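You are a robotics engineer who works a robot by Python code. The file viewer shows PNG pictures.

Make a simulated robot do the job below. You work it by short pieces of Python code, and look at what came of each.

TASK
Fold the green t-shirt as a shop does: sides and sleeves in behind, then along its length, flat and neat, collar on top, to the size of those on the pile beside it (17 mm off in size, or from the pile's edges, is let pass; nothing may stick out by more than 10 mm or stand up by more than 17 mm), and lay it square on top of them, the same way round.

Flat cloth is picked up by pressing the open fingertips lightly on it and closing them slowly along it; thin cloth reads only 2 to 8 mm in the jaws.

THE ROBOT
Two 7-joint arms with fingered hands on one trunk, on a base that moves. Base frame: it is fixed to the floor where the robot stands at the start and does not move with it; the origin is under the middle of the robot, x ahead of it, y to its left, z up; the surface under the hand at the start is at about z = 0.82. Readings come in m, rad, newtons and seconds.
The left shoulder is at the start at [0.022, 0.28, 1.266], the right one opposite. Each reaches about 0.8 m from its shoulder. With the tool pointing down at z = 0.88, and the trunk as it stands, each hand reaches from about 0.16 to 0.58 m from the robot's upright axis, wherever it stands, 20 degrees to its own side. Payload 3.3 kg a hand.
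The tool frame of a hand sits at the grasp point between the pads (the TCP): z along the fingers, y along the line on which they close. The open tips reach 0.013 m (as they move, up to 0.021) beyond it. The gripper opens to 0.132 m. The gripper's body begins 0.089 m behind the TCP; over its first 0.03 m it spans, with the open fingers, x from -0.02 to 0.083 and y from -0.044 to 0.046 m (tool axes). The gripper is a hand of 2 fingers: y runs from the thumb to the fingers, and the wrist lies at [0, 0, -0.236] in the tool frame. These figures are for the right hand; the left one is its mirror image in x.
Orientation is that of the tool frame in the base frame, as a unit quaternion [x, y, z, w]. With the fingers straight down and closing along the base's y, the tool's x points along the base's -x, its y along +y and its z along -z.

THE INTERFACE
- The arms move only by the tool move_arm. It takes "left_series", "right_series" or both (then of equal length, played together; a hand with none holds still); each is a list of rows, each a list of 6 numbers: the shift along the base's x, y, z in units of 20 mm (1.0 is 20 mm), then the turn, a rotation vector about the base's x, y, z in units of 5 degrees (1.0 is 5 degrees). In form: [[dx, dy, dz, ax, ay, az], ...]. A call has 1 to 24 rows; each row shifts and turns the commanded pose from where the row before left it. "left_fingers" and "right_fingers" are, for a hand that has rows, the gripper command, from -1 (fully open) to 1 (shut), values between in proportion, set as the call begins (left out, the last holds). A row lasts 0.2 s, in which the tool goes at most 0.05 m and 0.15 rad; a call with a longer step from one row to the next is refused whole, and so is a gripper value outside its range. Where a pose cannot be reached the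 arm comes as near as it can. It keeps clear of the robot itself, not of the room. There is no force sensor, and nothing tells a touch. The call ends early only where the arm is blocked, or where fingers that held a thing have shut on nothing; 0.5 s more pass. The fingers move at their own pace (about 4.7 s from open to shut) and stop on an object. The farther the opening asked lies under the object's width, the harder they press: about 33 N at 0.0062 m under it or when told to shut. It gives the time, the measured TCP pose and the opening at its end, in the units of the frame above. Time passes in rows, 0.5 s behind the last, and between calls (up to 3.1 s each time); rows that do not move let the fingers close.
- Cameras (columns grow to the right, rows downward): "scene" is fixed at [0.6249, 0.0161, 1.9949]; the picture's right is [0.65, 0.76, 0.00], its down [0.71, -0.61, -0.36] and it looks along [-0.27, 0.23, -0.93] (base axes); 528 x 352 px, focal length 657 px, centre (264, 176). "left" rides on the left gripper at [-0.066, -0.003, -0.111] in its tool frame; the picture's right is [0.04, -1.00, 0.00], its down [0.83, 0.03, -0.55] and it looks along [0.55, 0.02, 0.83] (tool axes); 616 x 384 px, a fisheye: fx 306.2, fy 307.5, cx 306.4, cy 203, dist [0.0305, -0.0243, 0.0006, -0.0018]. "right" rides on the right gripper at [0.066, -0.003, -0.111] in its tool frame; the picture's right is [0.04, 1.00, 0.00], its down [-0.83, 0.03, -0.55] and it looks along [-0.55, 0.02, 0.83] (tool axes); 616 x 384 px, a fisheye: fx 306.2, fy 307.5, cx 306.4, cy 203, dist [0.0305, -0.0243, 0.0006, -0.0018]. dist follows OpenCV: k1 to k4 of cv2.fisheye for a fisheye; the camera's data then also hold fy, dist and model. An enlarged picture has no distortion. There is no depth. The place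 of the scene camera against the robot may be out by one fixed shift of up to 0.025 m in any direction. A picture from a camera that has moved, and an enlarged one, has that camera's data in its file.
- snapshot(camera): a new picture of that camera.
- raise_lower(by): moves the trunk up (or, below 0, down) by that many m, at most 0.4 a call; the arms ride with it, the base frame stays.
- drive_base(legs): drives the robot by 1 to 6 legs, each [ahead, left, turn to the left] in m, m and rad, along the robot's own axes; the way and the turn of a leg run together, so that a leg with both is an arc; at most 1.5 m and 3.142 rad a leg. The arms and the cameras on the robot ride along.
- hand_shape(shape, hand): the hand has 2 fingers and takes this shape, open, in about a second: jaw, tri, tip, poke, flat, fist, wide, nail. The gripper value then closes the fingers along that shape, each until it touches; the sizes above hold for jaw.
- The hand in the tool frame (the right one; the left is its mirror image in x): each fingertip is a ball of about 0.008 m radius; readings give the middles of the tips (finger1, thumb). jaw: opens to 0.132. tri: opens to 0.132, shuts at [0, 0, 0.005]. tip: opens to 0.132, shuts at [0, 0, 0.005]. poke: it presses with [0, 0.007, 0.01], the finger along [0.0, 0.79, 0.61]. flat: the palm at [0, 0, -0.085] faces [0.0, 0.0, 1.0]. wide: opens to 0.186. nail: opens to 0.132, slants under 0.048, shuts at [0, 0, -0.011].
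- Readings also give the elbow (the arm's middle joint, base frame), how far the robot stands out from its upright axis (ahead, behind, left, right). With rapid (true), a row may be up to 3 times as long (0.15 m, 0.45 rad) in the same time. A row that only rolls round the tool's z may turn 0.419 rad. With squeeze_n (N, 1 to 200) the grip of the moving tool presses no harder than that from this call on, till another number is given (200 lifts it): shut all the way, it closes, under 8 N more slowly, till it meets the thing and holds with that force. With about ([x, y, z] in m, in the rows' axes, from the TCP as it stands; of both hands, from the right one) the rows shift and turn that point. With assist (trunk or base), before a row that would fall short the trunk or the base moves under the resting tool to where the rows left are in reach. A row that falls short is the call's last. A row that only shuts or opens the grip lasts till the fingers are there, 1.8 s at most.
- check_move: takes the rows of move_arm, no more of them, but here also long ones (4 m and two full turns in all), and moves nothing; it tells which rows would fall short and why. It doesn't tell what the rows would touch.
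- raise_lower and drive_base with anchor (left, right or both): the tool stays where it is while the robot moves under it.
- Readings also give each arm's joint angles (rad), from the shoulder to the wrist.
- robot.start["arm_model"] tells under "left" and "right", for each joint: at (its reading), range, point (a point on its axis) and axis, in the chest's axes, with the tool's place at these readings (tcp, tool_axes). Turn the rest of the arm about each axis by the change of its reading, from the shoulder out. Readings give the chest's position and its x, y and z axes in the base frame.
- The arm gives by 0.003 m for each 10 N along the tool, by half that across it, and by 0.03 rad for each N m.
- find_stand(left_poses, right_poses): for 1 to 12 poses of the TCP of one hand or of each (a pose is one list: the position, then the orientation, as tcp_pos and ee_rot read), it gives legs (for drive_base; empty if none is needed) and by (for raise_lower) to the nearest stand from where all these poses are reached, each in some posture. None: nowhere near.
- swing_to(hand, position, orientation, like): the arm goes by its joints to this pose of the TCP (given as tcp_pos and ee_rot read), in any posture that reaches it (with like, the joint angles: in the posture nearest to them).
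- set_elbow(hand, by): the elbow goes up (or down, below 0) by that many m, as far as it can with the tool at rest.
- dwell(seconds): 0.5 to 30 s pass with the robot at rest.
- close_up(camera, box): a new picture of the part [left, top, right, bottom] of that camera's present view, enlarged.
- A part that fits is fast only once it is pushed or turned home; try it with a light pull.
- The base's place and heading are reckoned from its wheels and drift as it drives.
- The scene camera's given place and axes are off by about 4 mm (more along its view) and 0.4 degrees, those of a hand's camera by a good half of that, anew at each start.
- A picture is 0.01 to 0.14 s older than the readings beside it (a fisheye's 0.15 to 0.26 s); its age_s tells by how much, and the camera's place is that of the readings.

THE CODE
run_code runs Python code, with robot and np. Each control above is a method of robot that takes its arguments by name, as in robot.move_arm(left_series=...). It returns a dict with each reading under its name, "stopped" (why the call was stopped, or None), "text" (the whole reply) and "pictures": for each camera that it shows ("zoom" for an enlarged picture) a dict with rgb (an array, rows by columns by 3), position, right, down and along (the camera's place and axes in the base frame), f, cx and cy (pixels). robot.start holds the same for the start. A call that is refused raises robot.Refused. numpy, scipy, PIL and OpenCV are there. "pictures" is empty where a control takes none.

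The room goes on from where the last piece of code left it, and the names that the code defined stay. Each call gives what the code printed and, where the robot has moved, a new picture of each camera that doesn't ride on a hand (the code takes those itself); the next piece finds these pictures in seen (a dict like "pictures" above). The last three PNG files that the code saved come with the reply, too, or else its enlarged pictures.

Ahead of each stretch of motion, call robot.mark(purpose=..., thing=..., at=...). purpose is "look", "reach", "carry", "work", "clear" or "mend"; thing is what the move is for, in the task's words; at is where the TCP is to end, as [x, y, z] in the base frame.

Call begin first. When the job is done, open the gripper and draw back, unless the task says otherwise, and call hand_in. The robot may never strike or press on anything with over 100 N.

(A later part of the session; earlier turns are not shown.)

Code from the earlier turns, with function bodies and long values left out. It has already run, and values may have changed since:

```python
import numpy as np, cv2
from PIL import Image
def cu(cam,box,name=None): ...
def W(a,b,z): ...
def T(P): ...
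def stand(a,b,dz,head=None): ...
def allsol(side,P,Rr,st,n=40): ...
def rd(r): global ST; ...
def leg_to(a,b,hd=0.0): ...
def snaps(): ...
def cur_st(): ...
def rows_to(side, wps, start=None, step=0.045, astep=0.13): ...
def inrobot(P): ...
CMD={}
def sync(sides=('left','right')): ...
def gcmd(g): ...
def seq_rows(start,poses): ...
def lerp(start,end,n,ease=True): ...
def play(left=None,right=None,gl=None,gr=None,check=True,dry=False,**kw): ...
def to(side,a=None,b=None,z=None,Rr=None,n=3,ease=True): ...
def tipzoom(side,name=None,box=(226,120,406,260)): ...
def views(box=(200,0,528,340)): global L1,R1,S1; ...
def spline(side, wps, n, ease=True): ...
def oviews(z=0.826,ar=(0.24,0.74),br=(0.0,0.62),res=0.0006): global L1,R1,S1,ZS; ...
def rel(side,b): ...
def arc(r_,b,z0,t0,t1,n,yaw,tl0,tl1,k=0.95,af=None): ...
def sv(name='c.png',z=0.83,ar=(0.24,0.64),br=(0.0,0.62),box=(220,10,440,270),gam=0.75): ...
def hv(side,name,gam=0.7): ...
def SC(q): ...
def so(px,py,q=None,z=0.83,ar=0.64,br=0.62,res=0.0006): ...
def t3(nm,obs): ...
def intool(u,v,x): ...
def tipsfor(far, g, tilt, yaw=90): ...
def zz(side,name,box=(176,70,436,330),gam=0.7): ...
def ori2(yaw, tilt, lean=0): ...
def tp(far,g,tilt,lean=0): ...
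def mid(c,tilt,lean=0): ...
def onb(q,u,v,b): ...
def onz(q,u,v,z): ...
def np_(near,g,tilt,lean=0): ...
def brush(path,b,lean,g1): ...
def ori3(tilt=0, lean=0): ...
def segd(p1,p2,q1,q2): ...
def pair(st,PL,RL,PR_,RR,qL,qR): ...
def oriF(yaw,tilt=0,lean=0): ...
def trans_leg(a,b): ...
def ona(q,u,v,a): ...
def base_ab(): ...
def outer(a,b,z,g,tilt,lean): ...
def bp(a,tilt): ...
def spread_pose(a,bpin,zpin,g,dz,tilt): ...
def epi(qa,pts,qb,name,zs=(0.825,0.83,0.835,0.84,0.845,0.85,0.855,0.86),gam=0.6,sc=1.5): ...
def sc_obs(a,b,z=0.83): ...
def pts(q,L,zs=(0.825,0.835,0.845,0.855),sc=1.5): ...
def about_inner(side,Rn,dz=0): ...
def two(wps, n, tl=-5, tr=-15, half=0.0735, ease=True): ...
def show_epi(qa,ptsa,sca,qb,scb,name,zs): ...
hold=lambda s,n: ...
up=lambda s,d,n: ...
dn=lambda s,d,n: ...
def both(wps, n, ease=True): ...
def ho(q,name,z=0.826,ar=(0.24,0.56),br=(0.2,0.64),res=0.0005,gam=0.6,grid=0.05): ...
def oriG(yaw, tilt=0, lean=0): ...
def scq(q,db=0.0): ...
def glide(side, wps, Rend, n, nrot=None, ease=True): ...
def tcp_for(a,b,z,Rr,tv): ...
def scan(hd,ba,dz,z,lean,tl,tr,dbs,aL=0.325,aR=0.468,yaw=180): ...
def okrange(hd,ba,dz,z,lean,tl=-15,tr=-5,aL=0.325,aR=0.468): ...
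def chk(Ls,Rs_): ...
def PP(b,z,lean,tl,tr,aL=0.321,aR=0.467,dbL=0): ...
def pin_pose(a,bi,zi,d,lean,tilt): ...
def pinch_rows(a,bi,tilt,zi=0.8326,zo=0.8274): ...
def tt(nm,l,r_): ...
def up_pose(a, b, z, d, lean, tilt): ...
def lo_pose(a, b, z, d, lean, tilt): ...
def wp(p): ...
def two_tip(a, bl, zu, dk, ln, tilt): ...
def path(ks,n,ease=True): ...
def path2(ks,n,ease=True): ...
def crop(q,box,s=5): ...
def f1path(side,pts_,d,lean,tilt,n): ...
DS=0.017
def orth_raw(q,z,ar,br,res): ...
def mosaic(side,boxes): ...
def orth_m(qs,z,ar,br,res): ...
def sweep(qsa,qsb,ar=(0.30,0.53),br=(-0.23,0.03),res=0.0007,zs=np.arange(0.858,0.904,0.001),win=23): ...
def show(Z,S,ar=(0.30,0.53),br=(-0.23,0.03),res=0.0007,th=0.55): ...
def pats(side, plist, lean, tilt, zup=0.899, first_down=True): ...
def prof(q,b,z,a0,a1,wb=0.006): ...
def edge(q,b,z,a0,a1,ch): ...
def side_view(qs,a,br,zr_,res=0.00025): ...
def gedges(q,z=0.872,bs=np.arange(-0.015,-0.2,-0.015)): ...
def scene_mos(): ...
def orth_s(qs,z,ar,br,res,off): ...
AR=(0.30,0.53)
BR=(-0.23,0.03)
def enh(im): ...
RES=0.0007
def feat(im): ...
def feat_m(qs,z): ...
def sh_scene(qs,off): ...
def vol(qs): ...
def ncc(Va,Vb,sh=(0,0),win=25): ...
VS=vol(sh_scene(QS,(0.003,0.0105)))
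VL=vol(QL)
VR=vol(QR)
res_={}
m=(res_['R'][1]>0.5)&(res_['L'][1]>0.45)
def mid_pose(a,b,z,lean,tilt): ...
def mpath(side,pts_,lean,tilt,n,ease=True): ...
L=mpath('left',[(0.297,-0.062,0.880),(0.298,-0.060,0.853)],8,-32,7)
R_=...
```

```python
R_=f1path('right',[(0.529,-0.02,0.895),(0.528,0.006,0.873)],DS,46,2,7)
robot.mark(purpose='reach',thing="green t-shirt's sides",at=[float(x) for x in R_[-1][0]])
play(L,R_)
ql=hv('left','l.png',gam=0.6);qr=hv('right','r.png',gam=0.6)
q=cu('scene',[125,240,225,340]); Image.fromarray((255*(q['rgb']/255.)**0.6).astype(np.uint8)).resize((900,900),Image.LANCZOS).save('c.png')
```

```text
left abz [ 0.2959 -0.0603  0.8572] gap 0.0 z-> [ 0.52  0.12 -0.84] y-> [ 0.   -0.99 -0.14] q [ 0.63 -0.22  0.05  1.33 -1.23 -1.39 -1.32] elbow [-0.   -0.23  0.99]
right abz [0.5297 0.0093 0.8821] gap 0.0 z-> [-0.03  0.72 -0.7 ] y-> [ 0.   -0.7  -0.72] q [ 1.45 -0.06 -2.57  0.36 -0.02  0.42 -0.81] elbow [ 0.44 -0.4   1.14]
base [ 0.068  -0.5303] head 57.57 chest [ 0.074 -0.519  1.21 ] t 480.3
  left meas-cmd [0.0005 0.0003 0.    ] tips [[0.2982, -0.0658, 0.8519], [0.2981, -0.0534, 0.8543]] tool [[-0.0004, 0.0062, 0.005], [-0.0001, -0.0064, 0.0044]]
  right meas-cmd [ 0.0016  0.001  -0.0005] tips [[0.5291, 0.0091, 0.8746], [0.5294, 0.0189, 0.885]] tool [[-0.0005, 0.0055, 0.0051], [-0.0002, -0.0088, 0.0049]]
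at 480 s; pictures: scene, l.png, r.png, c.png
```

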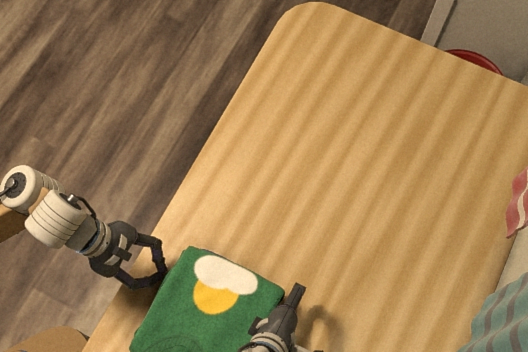

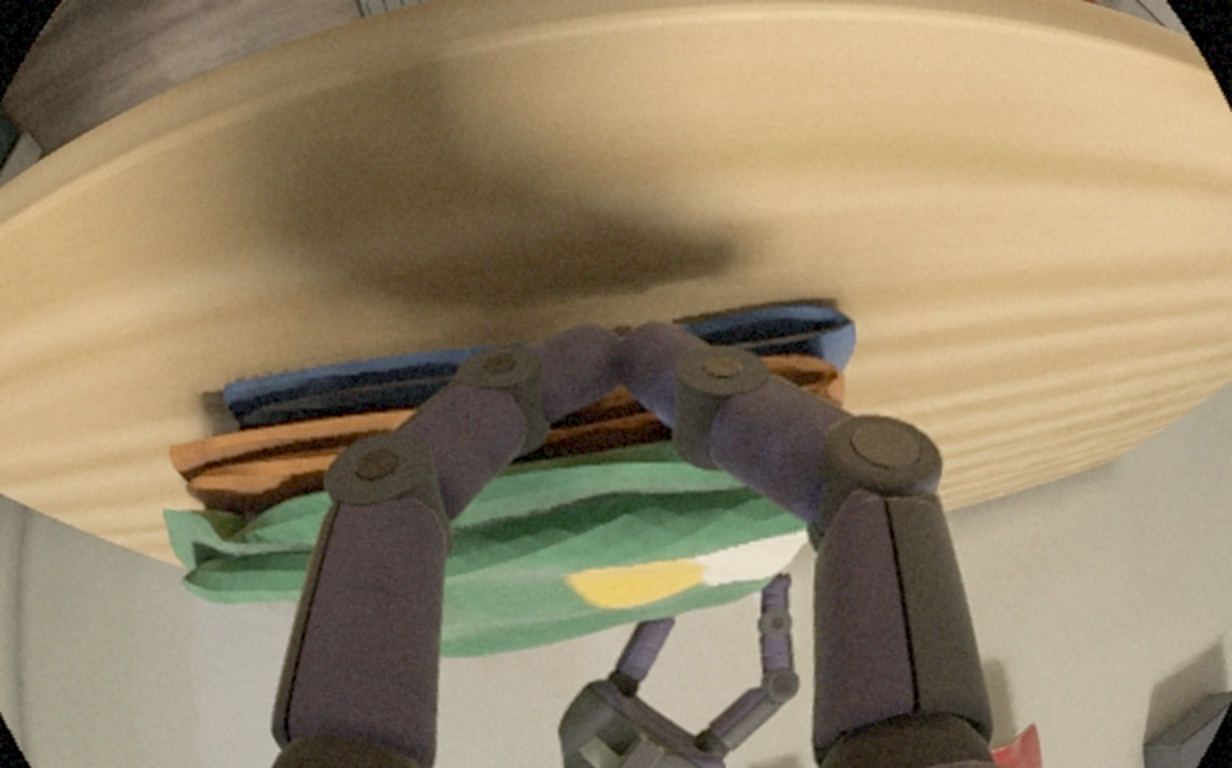

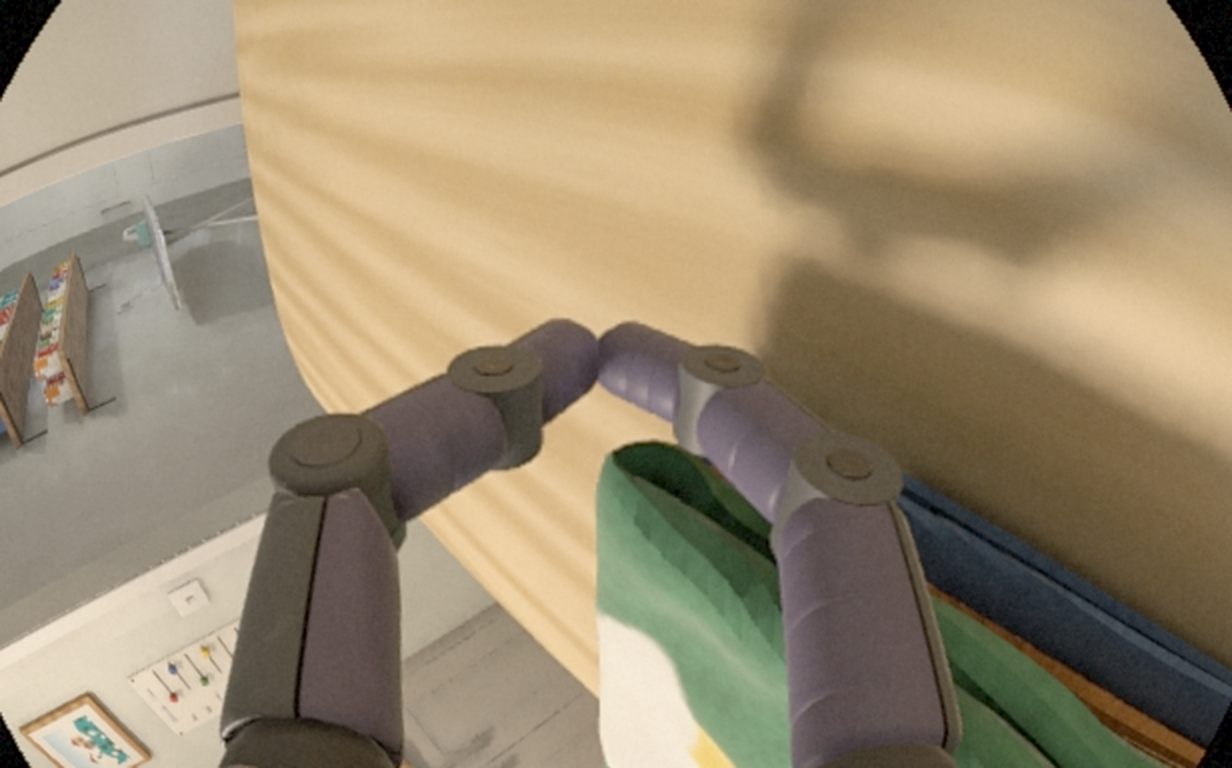

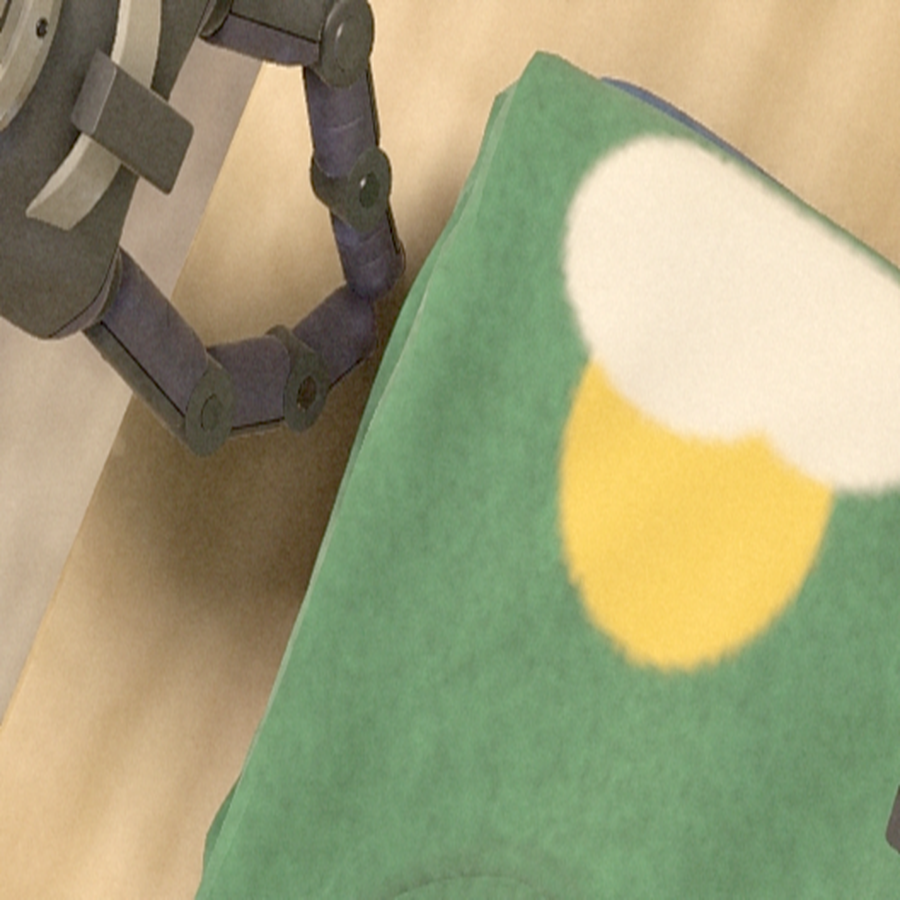

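```python
qa=mosaic('left',[(70,170,250,350),(210,140,440,370)])
Image.fromarray(np.vstack([side_view(qa,0.316,(-0.22,0.03),(0.815,0.905)),side_view(qa,0.49,(-0.22,0.03),(0.87,0.92))])).save('c.png'); print(T(ql['position']))
zl=zz('left','l.png',box=(210,150,390,330),gam=0.55)
```

```text
[ 0.18032246 -0.06552511  0.9173    ]
at 480 s; pictures: c.png, l.png
```

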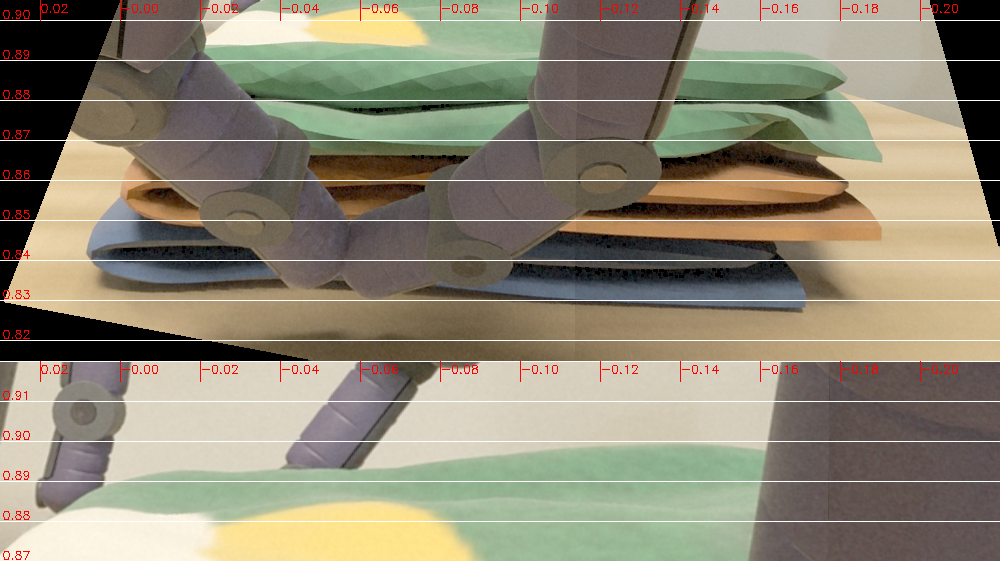

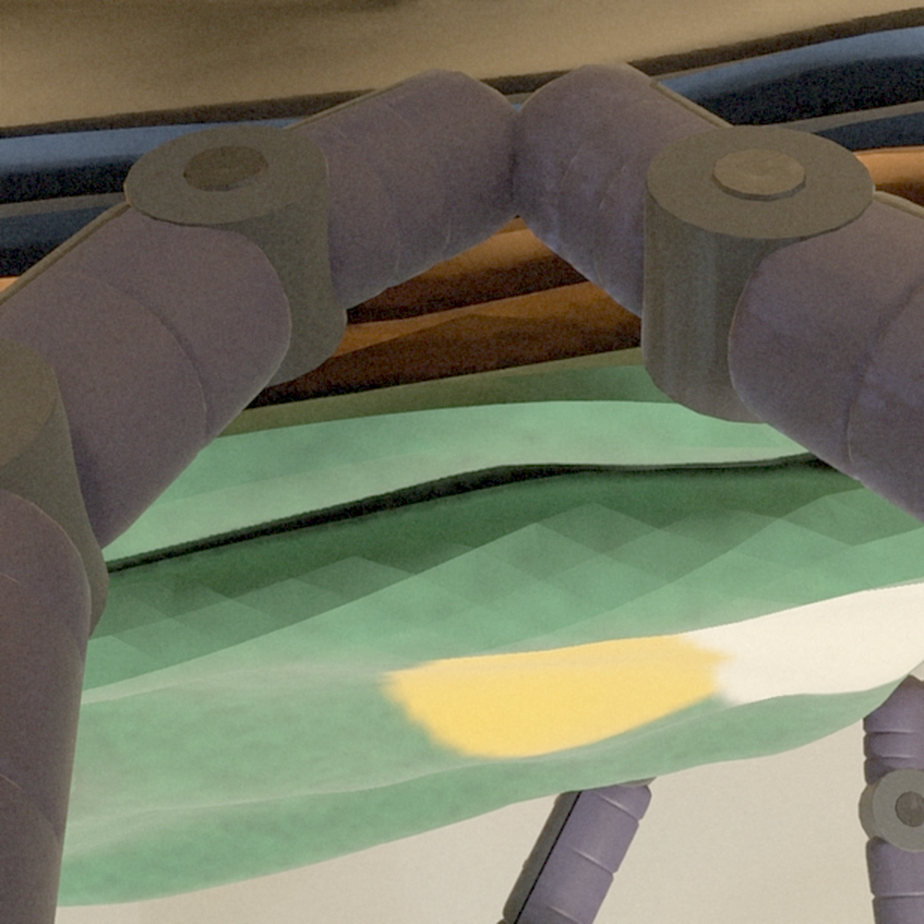

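```python
L=mpath('left',[(0.304,-0.062,0.863),(0.315,-0.062,0.867),(0.327,-0.062,0.871)],8,-34,7)
R_=f1path('right',[(0.519,0.006,0.873),(0.509,0.006,0.874)],DS,46,2,7)
robot.mark(purpose='work',thing="green t-shirt's sides",at=[float(x) for x in L[-1][0]])
play(L,R_)
gedges(cu('scene',[110,200,320,352]))
ql=hv('left','l.png',gam=0.6);qr=hv('right','r.png',gam=0.6)
q=cu('scene',[125,230,300,352]); Image.fromarray((255*(q['rgb']/255.)**0.6).astype(np.uint8)).resize((1225,854),Image.LANCZOS).save('c.png')
```

```text
left abz [ 0.3245 -0.0616  0.8753] gap 0.0 z-> [ 0.56  0.11 -0.82] y-> [-0.   -0.99 -0.14] q [ 0.7  -0.2  -0.04  1.26 -1.16 -1.32 -1.29] elbow [ 0.   -0.22  1.01]
right abz [0.5101 0.0084 0.8834] gap 0.0 z-> [-0.03  0.72 -0.7 ] y-> [ 0.   -0.7  -0.72] q [ 1.5  -0.01 -2.36  0.56 -0.17  0.28 -1.  ] elbow [ 0.45 -0.4   1.16]
base [ 0.068  -0.5303] head 57.57 chest [ 0.073 -0.52   1.21 ] t 482.4
  left meas-cmd [0.0003 0.0009 0.0002] tips [[0.3276, -0.0655, 0.8706], [0.3274, -0.0537, 0.8719]] tool [[0.0003, 0.0045, 0.0052], [-0.0001, -0.0074, 0.0053]]
  right meas-cmd [ 0.0009  0.     -0.0002] tips [[0.51, 0.0092, 0.8766], [0.5102, 0.0167, 0.8861]] tool [[0.0, 0.0043, 0.0053], [0.0002, -0.0078, 0.0041]]
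b       -15    -30    -45    -60    -75    -90   -105   -120   -135   -150   -165   -180   -195
near  328.8  324.2  326.8  323.2  325.0  322.4  322.6  322.8  321.2  321.4  321.2  319.0  321.2
far   494.6  491.2  481.8  477.4  461.0  460.6  470.4    nan    nan    nan    nan    nan    nan
at 482 s; pictures: scene, l.png, r.png, c.png
```

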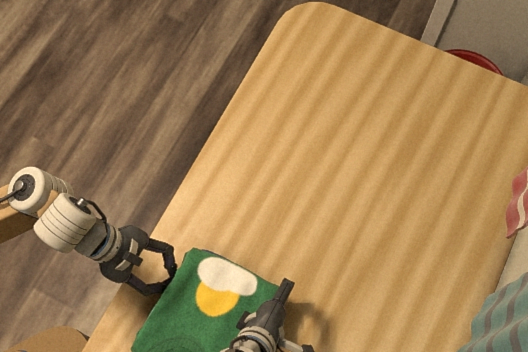

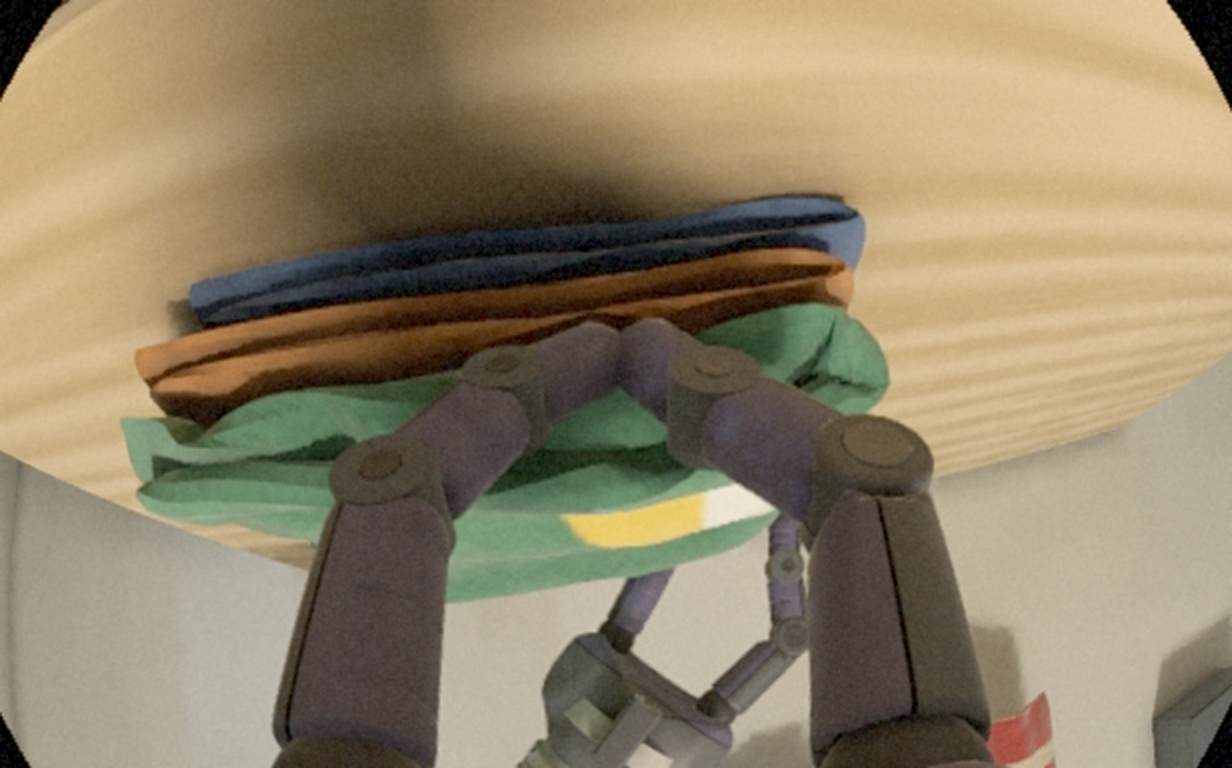

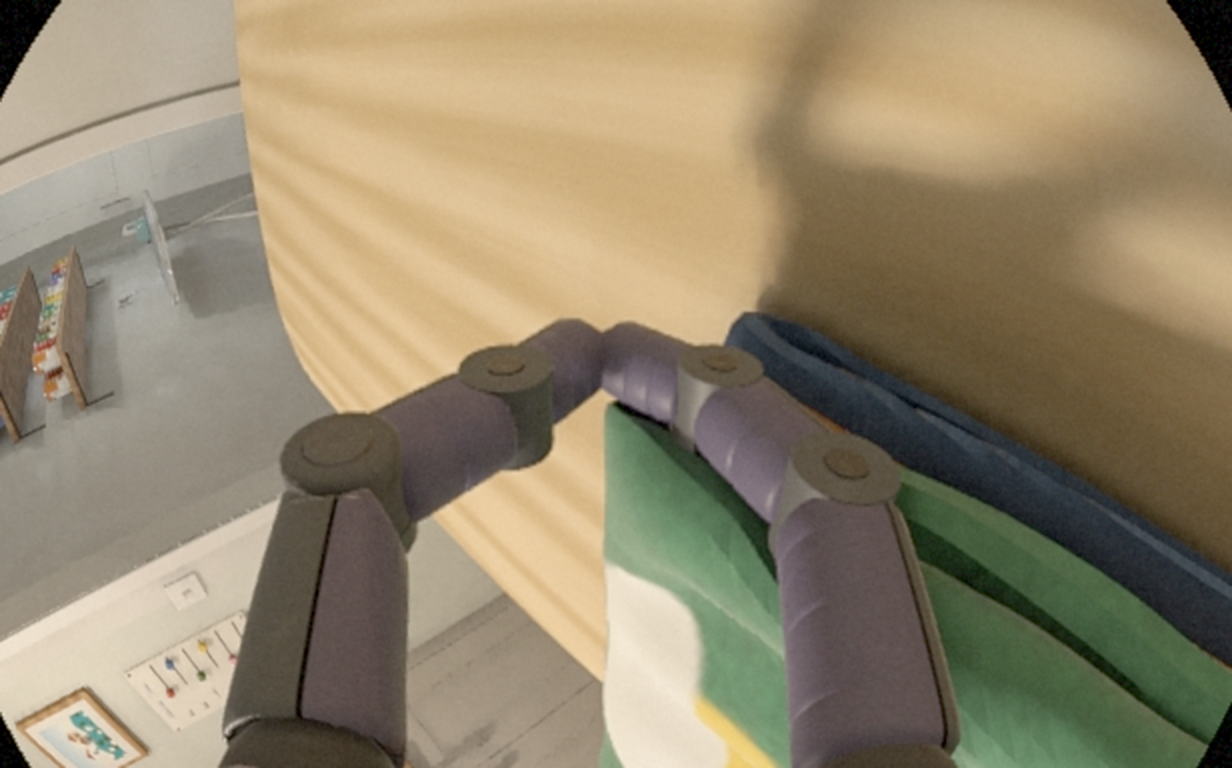

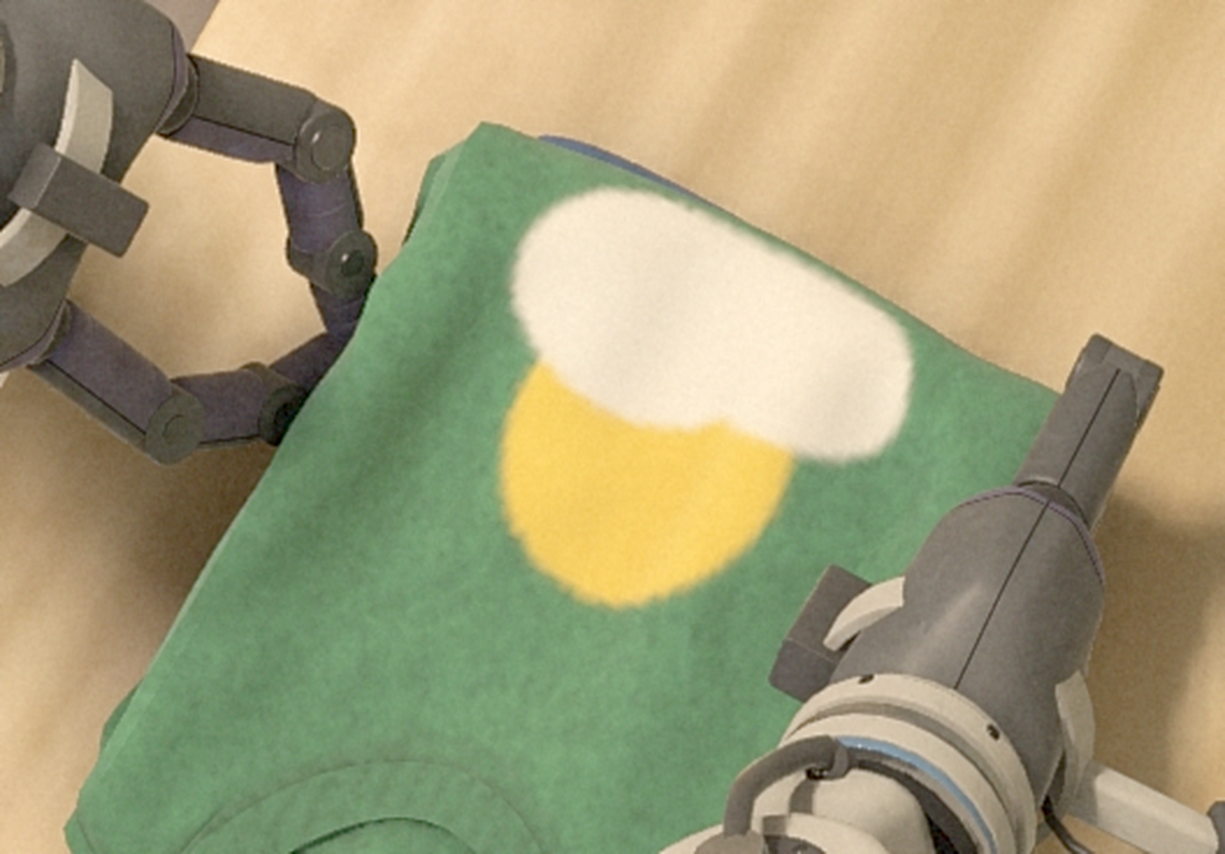

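```python
for le,ti in [(30,24),(34,22),(36,18),(38,14),(40,10)]:
    R_=f1path('right',[(0.526,0.004,0.876),(0.536,-0.02,0.873),(0.536,-0.052,0.866)],DS,le,ti,7)
    c=robot.check_move(right_series=seq_rows(CMD['right'],R_))['text']; ok='every row is in reach' in c; print(le,ti,ok)
    if ok: break
if ok:
    LE,TI=le,ti
    robot.mark(purpose='reach',thing="green t-shirt's far side",at=[float(x) for x in R_[-1][0]])
    play(None,R_)
    gedges(cu('scene',[110,200,320,352]))
    qr=hv('right','r.png',gam=0.6)
    q=cu('scene',[125,230,300,352]); Image.fromarray((255*(q['rgb']/255.)**0.6).astype(np.uint8)).resize((1225,854),Image.LANCZOS).save('c.png')
    qb=mosaic('right',[(170,130,370,330),(330,160,554,384)])
    Image.fromarray(side_view(qb,0.510,(-0.22,0.03),(0.815,0.905))).save('r2.png'); print(T(qr['position']))
```

```text
30 24 False
34 22 False
36 18 False
38 14 False
40 10 False
at 482 s; pictures: scene
```

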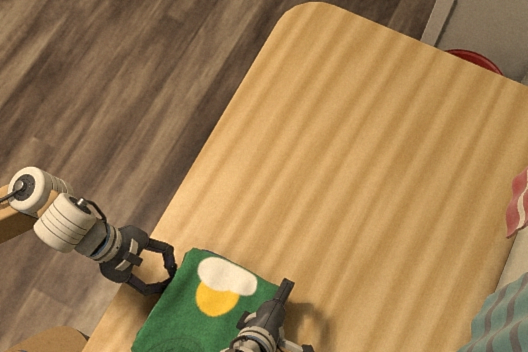

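```python
for le,ti in [(32,24),(36,22),(40,22),(38,18),(40,14),(42,10)]:
    R_=f1path('right',[(0.526,0.002,0.876),(0.534,-0.03,0.873)],DS,46,2,4)
    R_+=lerp(R_[-1],up_pose(0.536,-0.060,0.866,DS,le,ti),5)
    c=robot.check_move(right_series=seq_rows(CMD['right'],R_))['text']; ok='every row is in reach' in c; print(le,ti,ok,'' if ok else c[:230])
    if ok: break
if ok:
    LE,TI=le,ti
    robot.mark(purpose='reach',thing="green t-shirt's far side",at=[float(x) for x in R_[-1][0]])
    play(None,R_)
    gedges(cu('scene',[110,200,320,352]))
    qr=hv('right','r.png',gam=0.6)
    q=cu('scene',[125,230,300,352]); Image.fromarray((255*(q['rgb']/255.)**0.6).astype(np.uint8)).resize((1225,854),Image.LANCZOS).save('c.png')
    qb=mosaic('right',[(170,130,370,330),(330,160,554,384)])
    Image.fromarray(side_view(qb,0.510,(-0.22,0.03),(0.815,0.905))).save('r2.png'); print(T(qr['position']))
```

```text
32 24 False right hand would fall short: row 8, 9 (row 8: the arm is stretched; short by 0.006 m and 0.087 rad; the last pose is in reach with the trunk moved by -0.2 m; with assist the robot looks for a place from which the rows are in reach
36 22 False right hand would fall short: row 8, 9 (row 8: the arm is stretched; short by 0.004 m and 0.052 rad; the last pose is in reach with the trunk moved by -0.1 m; with assist the robot looks for a place from which the rows are in reach
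40 22 False right hand would fall short: row 9 (row 9: the arm is stretched; short by 0.004 m and 0.052 rad; the last pose is in reach with the trunk moved by -0.05 m; with assist the robot looks for a place from which the rows are in reach)

38 18 True 
left abz [ 0.3249 -0.0617  0.8747] gap 0.0 z-> [ 0.56  0.11 -0.82] y-> [-0.   -0.99 -0.14] q [ 0.7  -0.2  -0.04  1.26 -1.16 -1.31 -1.29] elbow [ 0.   -0.22  1.01]
right abz [ 0.5389 -0.0537  0.8746] gap 0.0005 z-> [-0.29  0.59 -0.75] y-> [ 0.   -0.78 -0.62] q [ 1.37  0.04 -2.41  0.16 -0.    0.9  -0.99] elbow [ 0.46 -0.42  1.13]
base [ 0.068  -0.5303] head 57.57 chest [ 0.074 -0.52   1.21 ] t 485.0
  right meas-cmd [ 0.0014  0.0025 -0.0004] tips [[0.5376, -0.0552, 0.8681], [0.538, -0.0442, 0.8773]] tool [[-0.0001, 0.0052, 0.0044], [0.0002, -0.0091, 0.0039]]
b       -15    -30    -45    -60    -75    -90   -105   -120   -135   -150   -165   -180   -195
near  328.8  324.8  327.4  323.8  325.2  322.6  323.0  323.0  321.8  322.2  322.0  319.6  322.0
far   509.6  509.6  510.0  511.4  512.4  512.4  512.6    nan    nan    nan    nan    nan    nan
[ 0.63359061 -0.10540298  0.9441    ]
at 485 s; pictures: scene, r.png, c.png, r2.png
```

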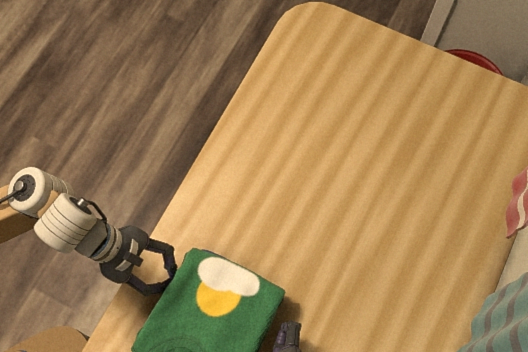

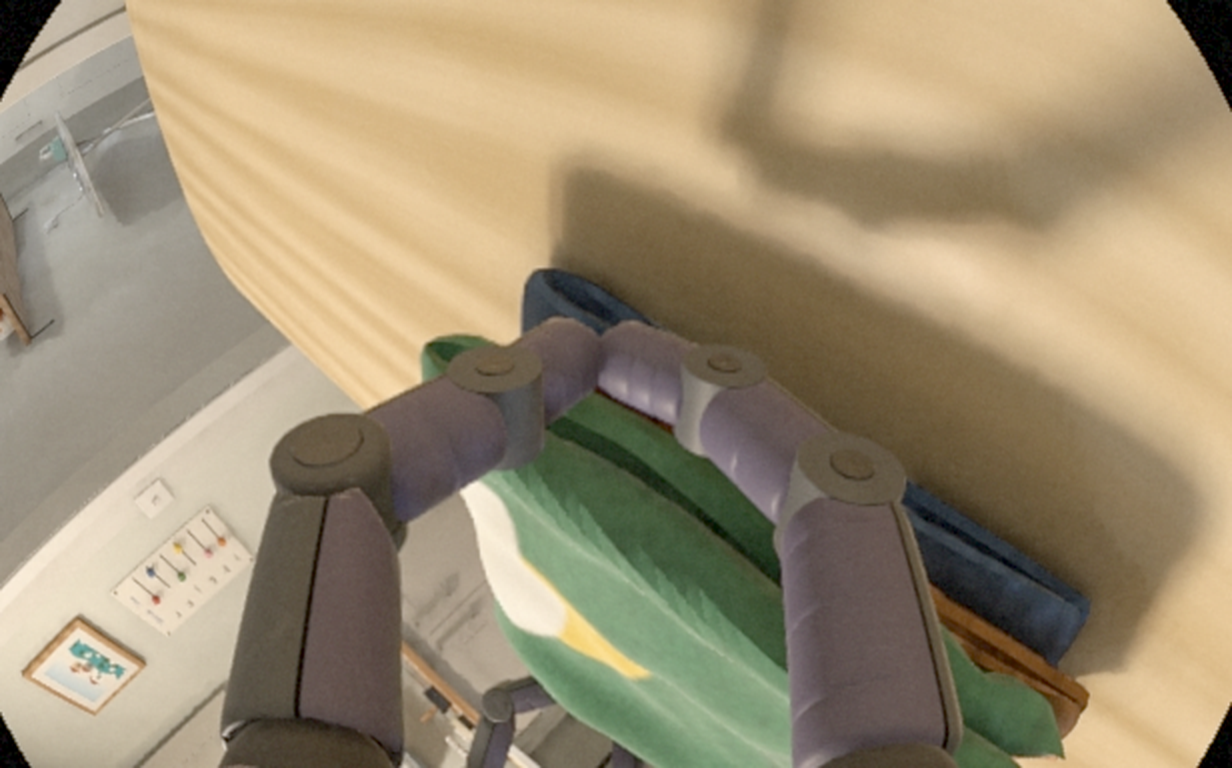

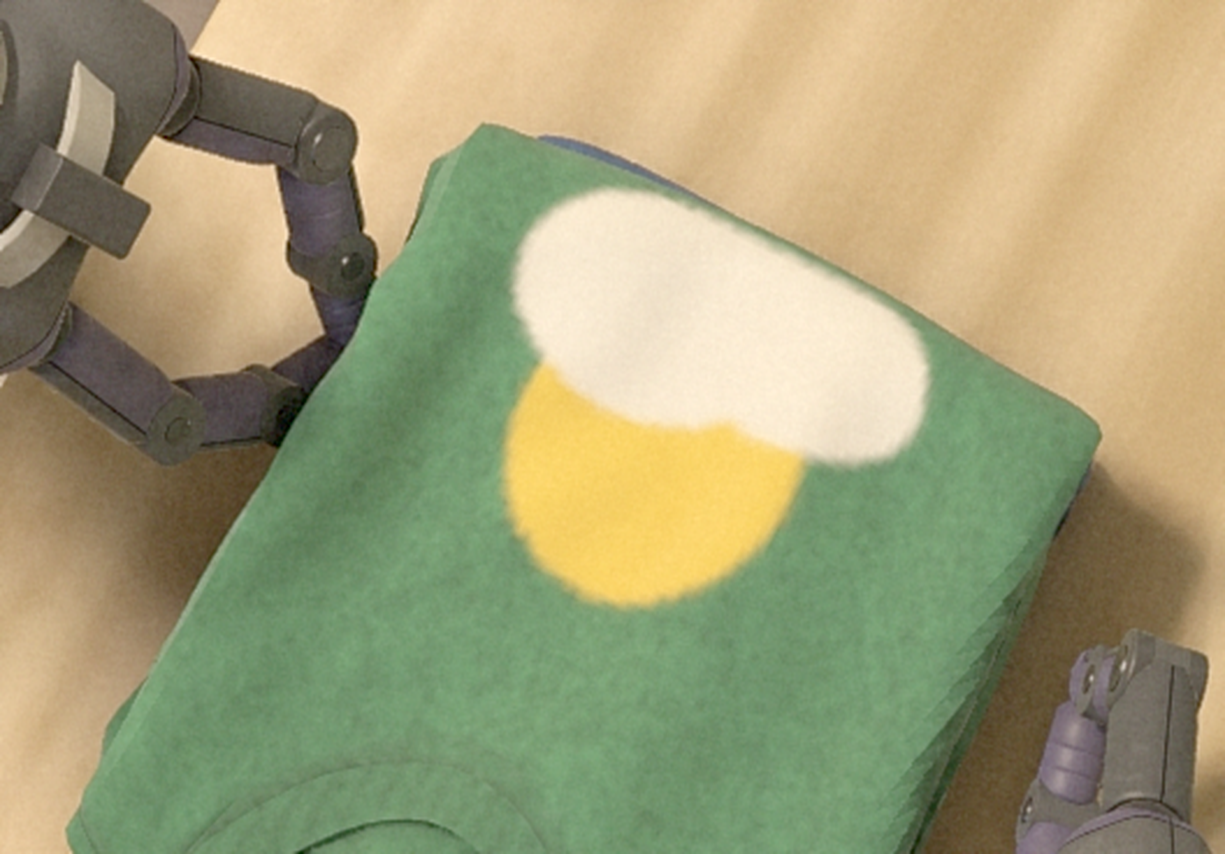

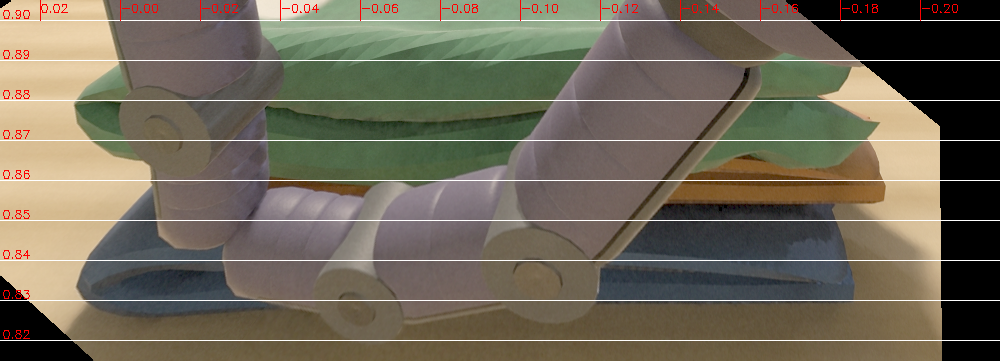

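```python
R_=f1path('right',[(0.521,-0.066,0.866),(0.505,-0.068,0.868)],DS,38,18,5)
L=[CMD['left']]*3+lerp(CMD['left'],mid_pose(0.320,-0.062,0.871,8,-34),2,ease=False)
R_+=[R_[-1]]; L+=lerp(L[-1],mid_pose(0.316,-0.062,0.871,8,-34),1,ease=False)
L+=lerp(L[-1],mid_pose(0.298,-0.062,0.868,8,-34),4); R_+=lerp(R_[-1],up_pose(0.530,-0.072,0.871,DS,38,16),4)
robot.mark(purpose='work',thing="green t-shirt's sides",at=[float(x) for x in R_[4][0]])
play(L,R_)
gedges(cu('scene',[110,200,320,352]))
qr=hv('right','r.png',gam=0.6)
q=cu('scene',[125,230,300,352]); Image.fromarray((255*(q['rgb']/255.)**0.6).astype(np.uint8)).resize((1225,854),Image.LANCZOS).save('c.png')
qa=mosaic('left',[(70,140,250,320),(210,110,440,340)])
Image.fromarray(np.vstack([side_view(qa,0.320,(-0.22,0.03),(0.815,0.905)),side_view(qa,0.49,(-0.22,0.03),(0.87,0.92))])).save('l.png')
```

```text
left abz [ 0.2966 -0.0618  0.8713] gap 0.0 z-> [ 0.56  0.11 -0.82] y-> [-0.   -0.99 -0.14] q [ 0.65 -0.23  0.11  1.35 -1.37 -1.4  -1.23] elbow [ 0.   -0.23  1.  ]
right abz [ 0.5318 -0.0666  0.8809] gap 0.0 z-> [-0.26  0.6  -0.76] y-> [-0.   -0.78 -0.62] q [ 1.56  0.25 -2.23  0.73 -0.24  0.56 -1.19] elbow [ 0.51 -0.44  1.18]
base [ 0.068  -0.5303] head 57.57 chest [ 0.074 -0.52   1.209] t 488.3
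  left meas-cmd [ 0.0014  0.0008 -0.0008] tips [[0.2997, -0.0672, 0.8662], [0.2986, -0.0549, 0.8695]] tool [[0.0001, 0.0061, 0.0053], [0.0001, -0.0066, 0.0034]]
  right meas-cmd [0.0004 0.0017 0.0009] tips [[0.5313, -0.0677, 0.8745], [0.531, -0.0571, 0.8836]] tool [[0.0006, 0.0049, 0.0043], [0.0002, -0.0091, 0.0039]]
b       -15    -30    -45    -60    -75    -90   -105   -120   -135   -150   -165   -180   -195
near  328.4  324.8  324.6  322.0  320.8  320.0  319.8  320.4  321.4  322.2  322.0  319.8  322.0
far   510.2  509.8  509.4  509.4  508.0  508.6  509.2    nan    nan    nan    nan    nan    nan
at 488 s; pictures: scene, r.png, c.png, l.png
```

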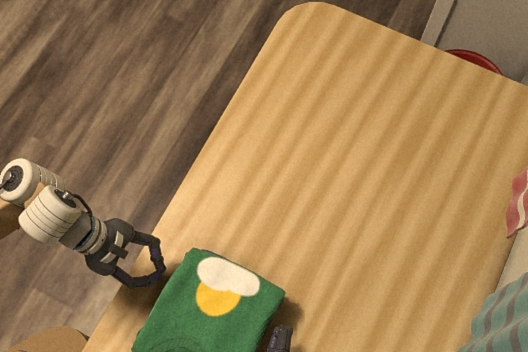

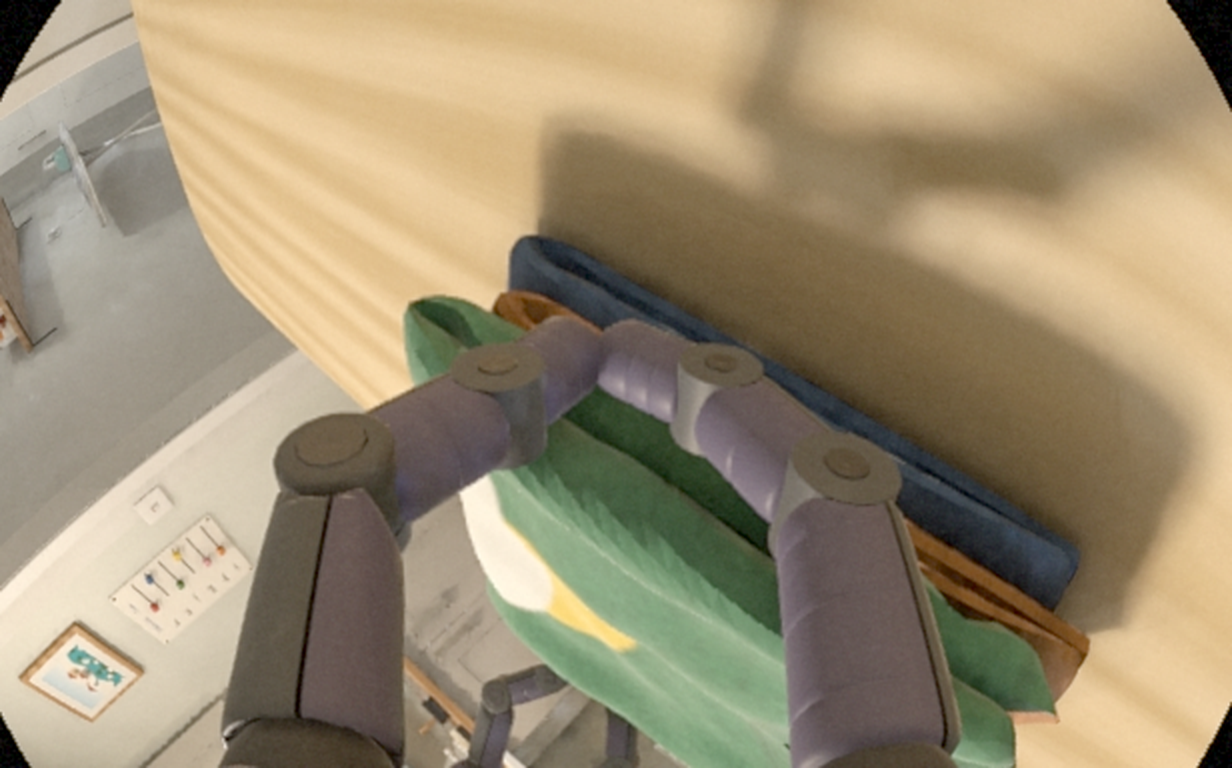

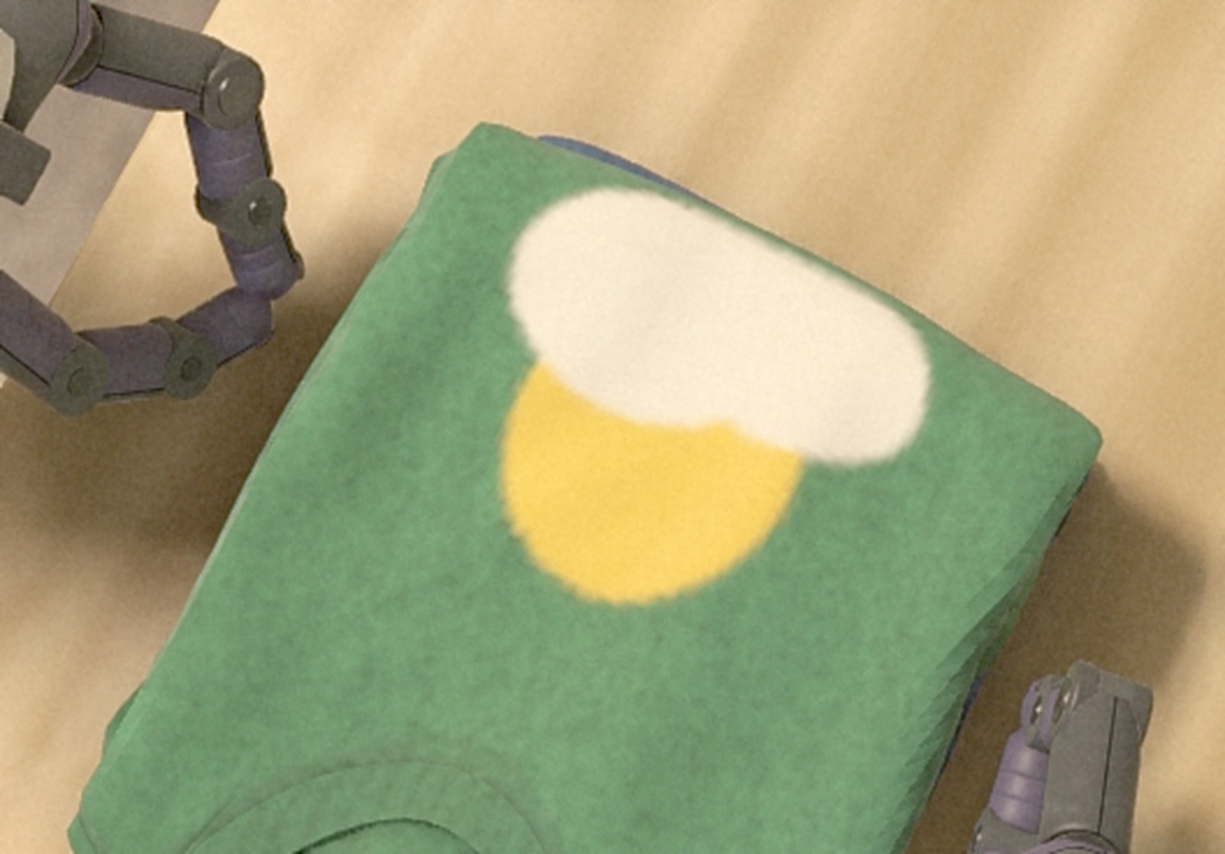

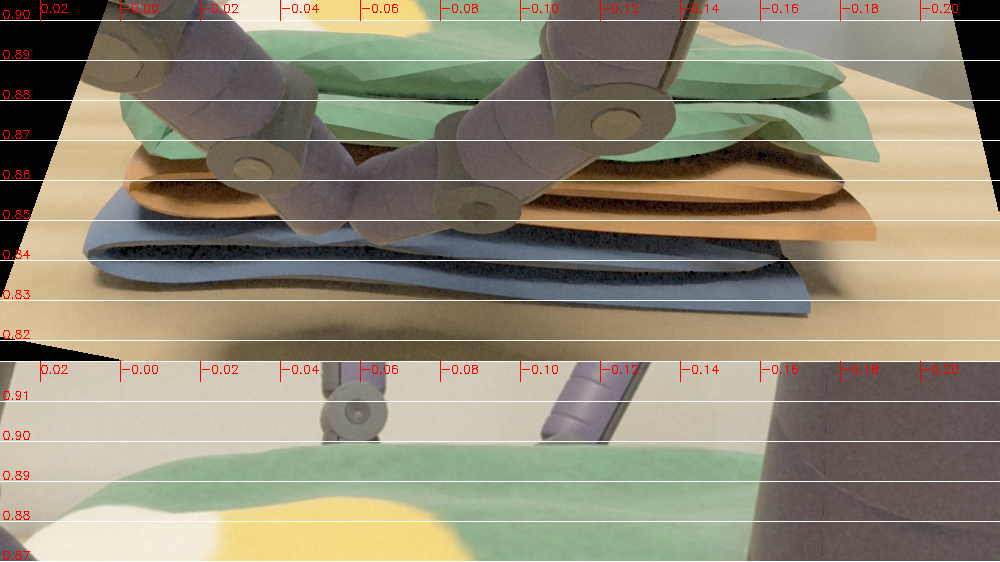

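```python
zrA=zz('right','r0.png',box=(470,250,580,360),gam=0.55); zrB=zz('right','r1.png',box=(190,100,300,210),gam=0.55)
zlA=zz('left','l0.png',box=(60,160,170,270),gam=0.55); zlB=zz('left','l1.png',box=(370,90,480,200),gam=0.55)
C=Image.new('RGB',(1232,1232))
for i,n in enumerate(['r0.png','r1.png','l0.png','l1.png']): C.paste(Image.open(n).resize((616,616),Image.LANCZOS),((i%2)*616,(i//2)*616))
C.save('c0.png')
sync()
L=f1path('left',[(0.300,-0.060,0.895),(0.325,-0.045,0.918),(0.342,-0.030,0.914)],DS,34,-14,8)
R_=f1path('right',[(0.532,-0.065,0.900),(0.510,-0.048,0.920),(0.487,-0.032,0.916)],DS,36,-3,8)
robot.mark(purpose='work',thing="green t-shirt's sides",at=[float(x) for x in R_[-1][0]])
play(L,R_)
ql=hv('left','l.png',gam=0.6);qr=hv('right','r.png',gam=0.6)
Image.open('c0.png').save('c1.png')
```

```text
left abz [ 0.3409 -0.0259  0.9237] gap 0.0 z-> [ 0.24  0.54 -0.8 ] y-> [-0.   -0.83 -0.56] q [ 1.6  -0.2  -1.74  0.94 -1.25 -0.51  0.03] elbow [ 0.07 -0.17  1.21]
right abz [ 0.4869 -0.028   0.9245] gap 0.0 z-> [ 0.06  0.58 -0.81] y-> [ 0.   -0.81 -0.59] q [ 1.75  0.04 -2.24  0.94 -0.55  0.14 -0.97] elbow [ 0.46 -0.41  1.24]
base [ 0.068  -0.5303] head 57.57 chest [ 0.074 -0.519  1.209] t 492.9
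  left meas-cmd [ 0.0001 -0.0002  0.0009] tips [[0.3423, -0.0281, 0.916], [0.3417, -0.0168, 0.9251]] tool [[0.0001, 0.0061, 0.0053], [-0.0002, -0.0083, 0.004]]
  right meas-cmd [ 0.0002  0.0001 -0.0005] tips [[0.4878, -0.0294, 0.9182], [0.4873, -0.0183, 0.9267]] tool [[0.0006, 0.0049, 0.0043], [0.0002, -0.0091, 0.0039]]
at 493 s; pictures: scene, l.png, r.png, c1.png
```

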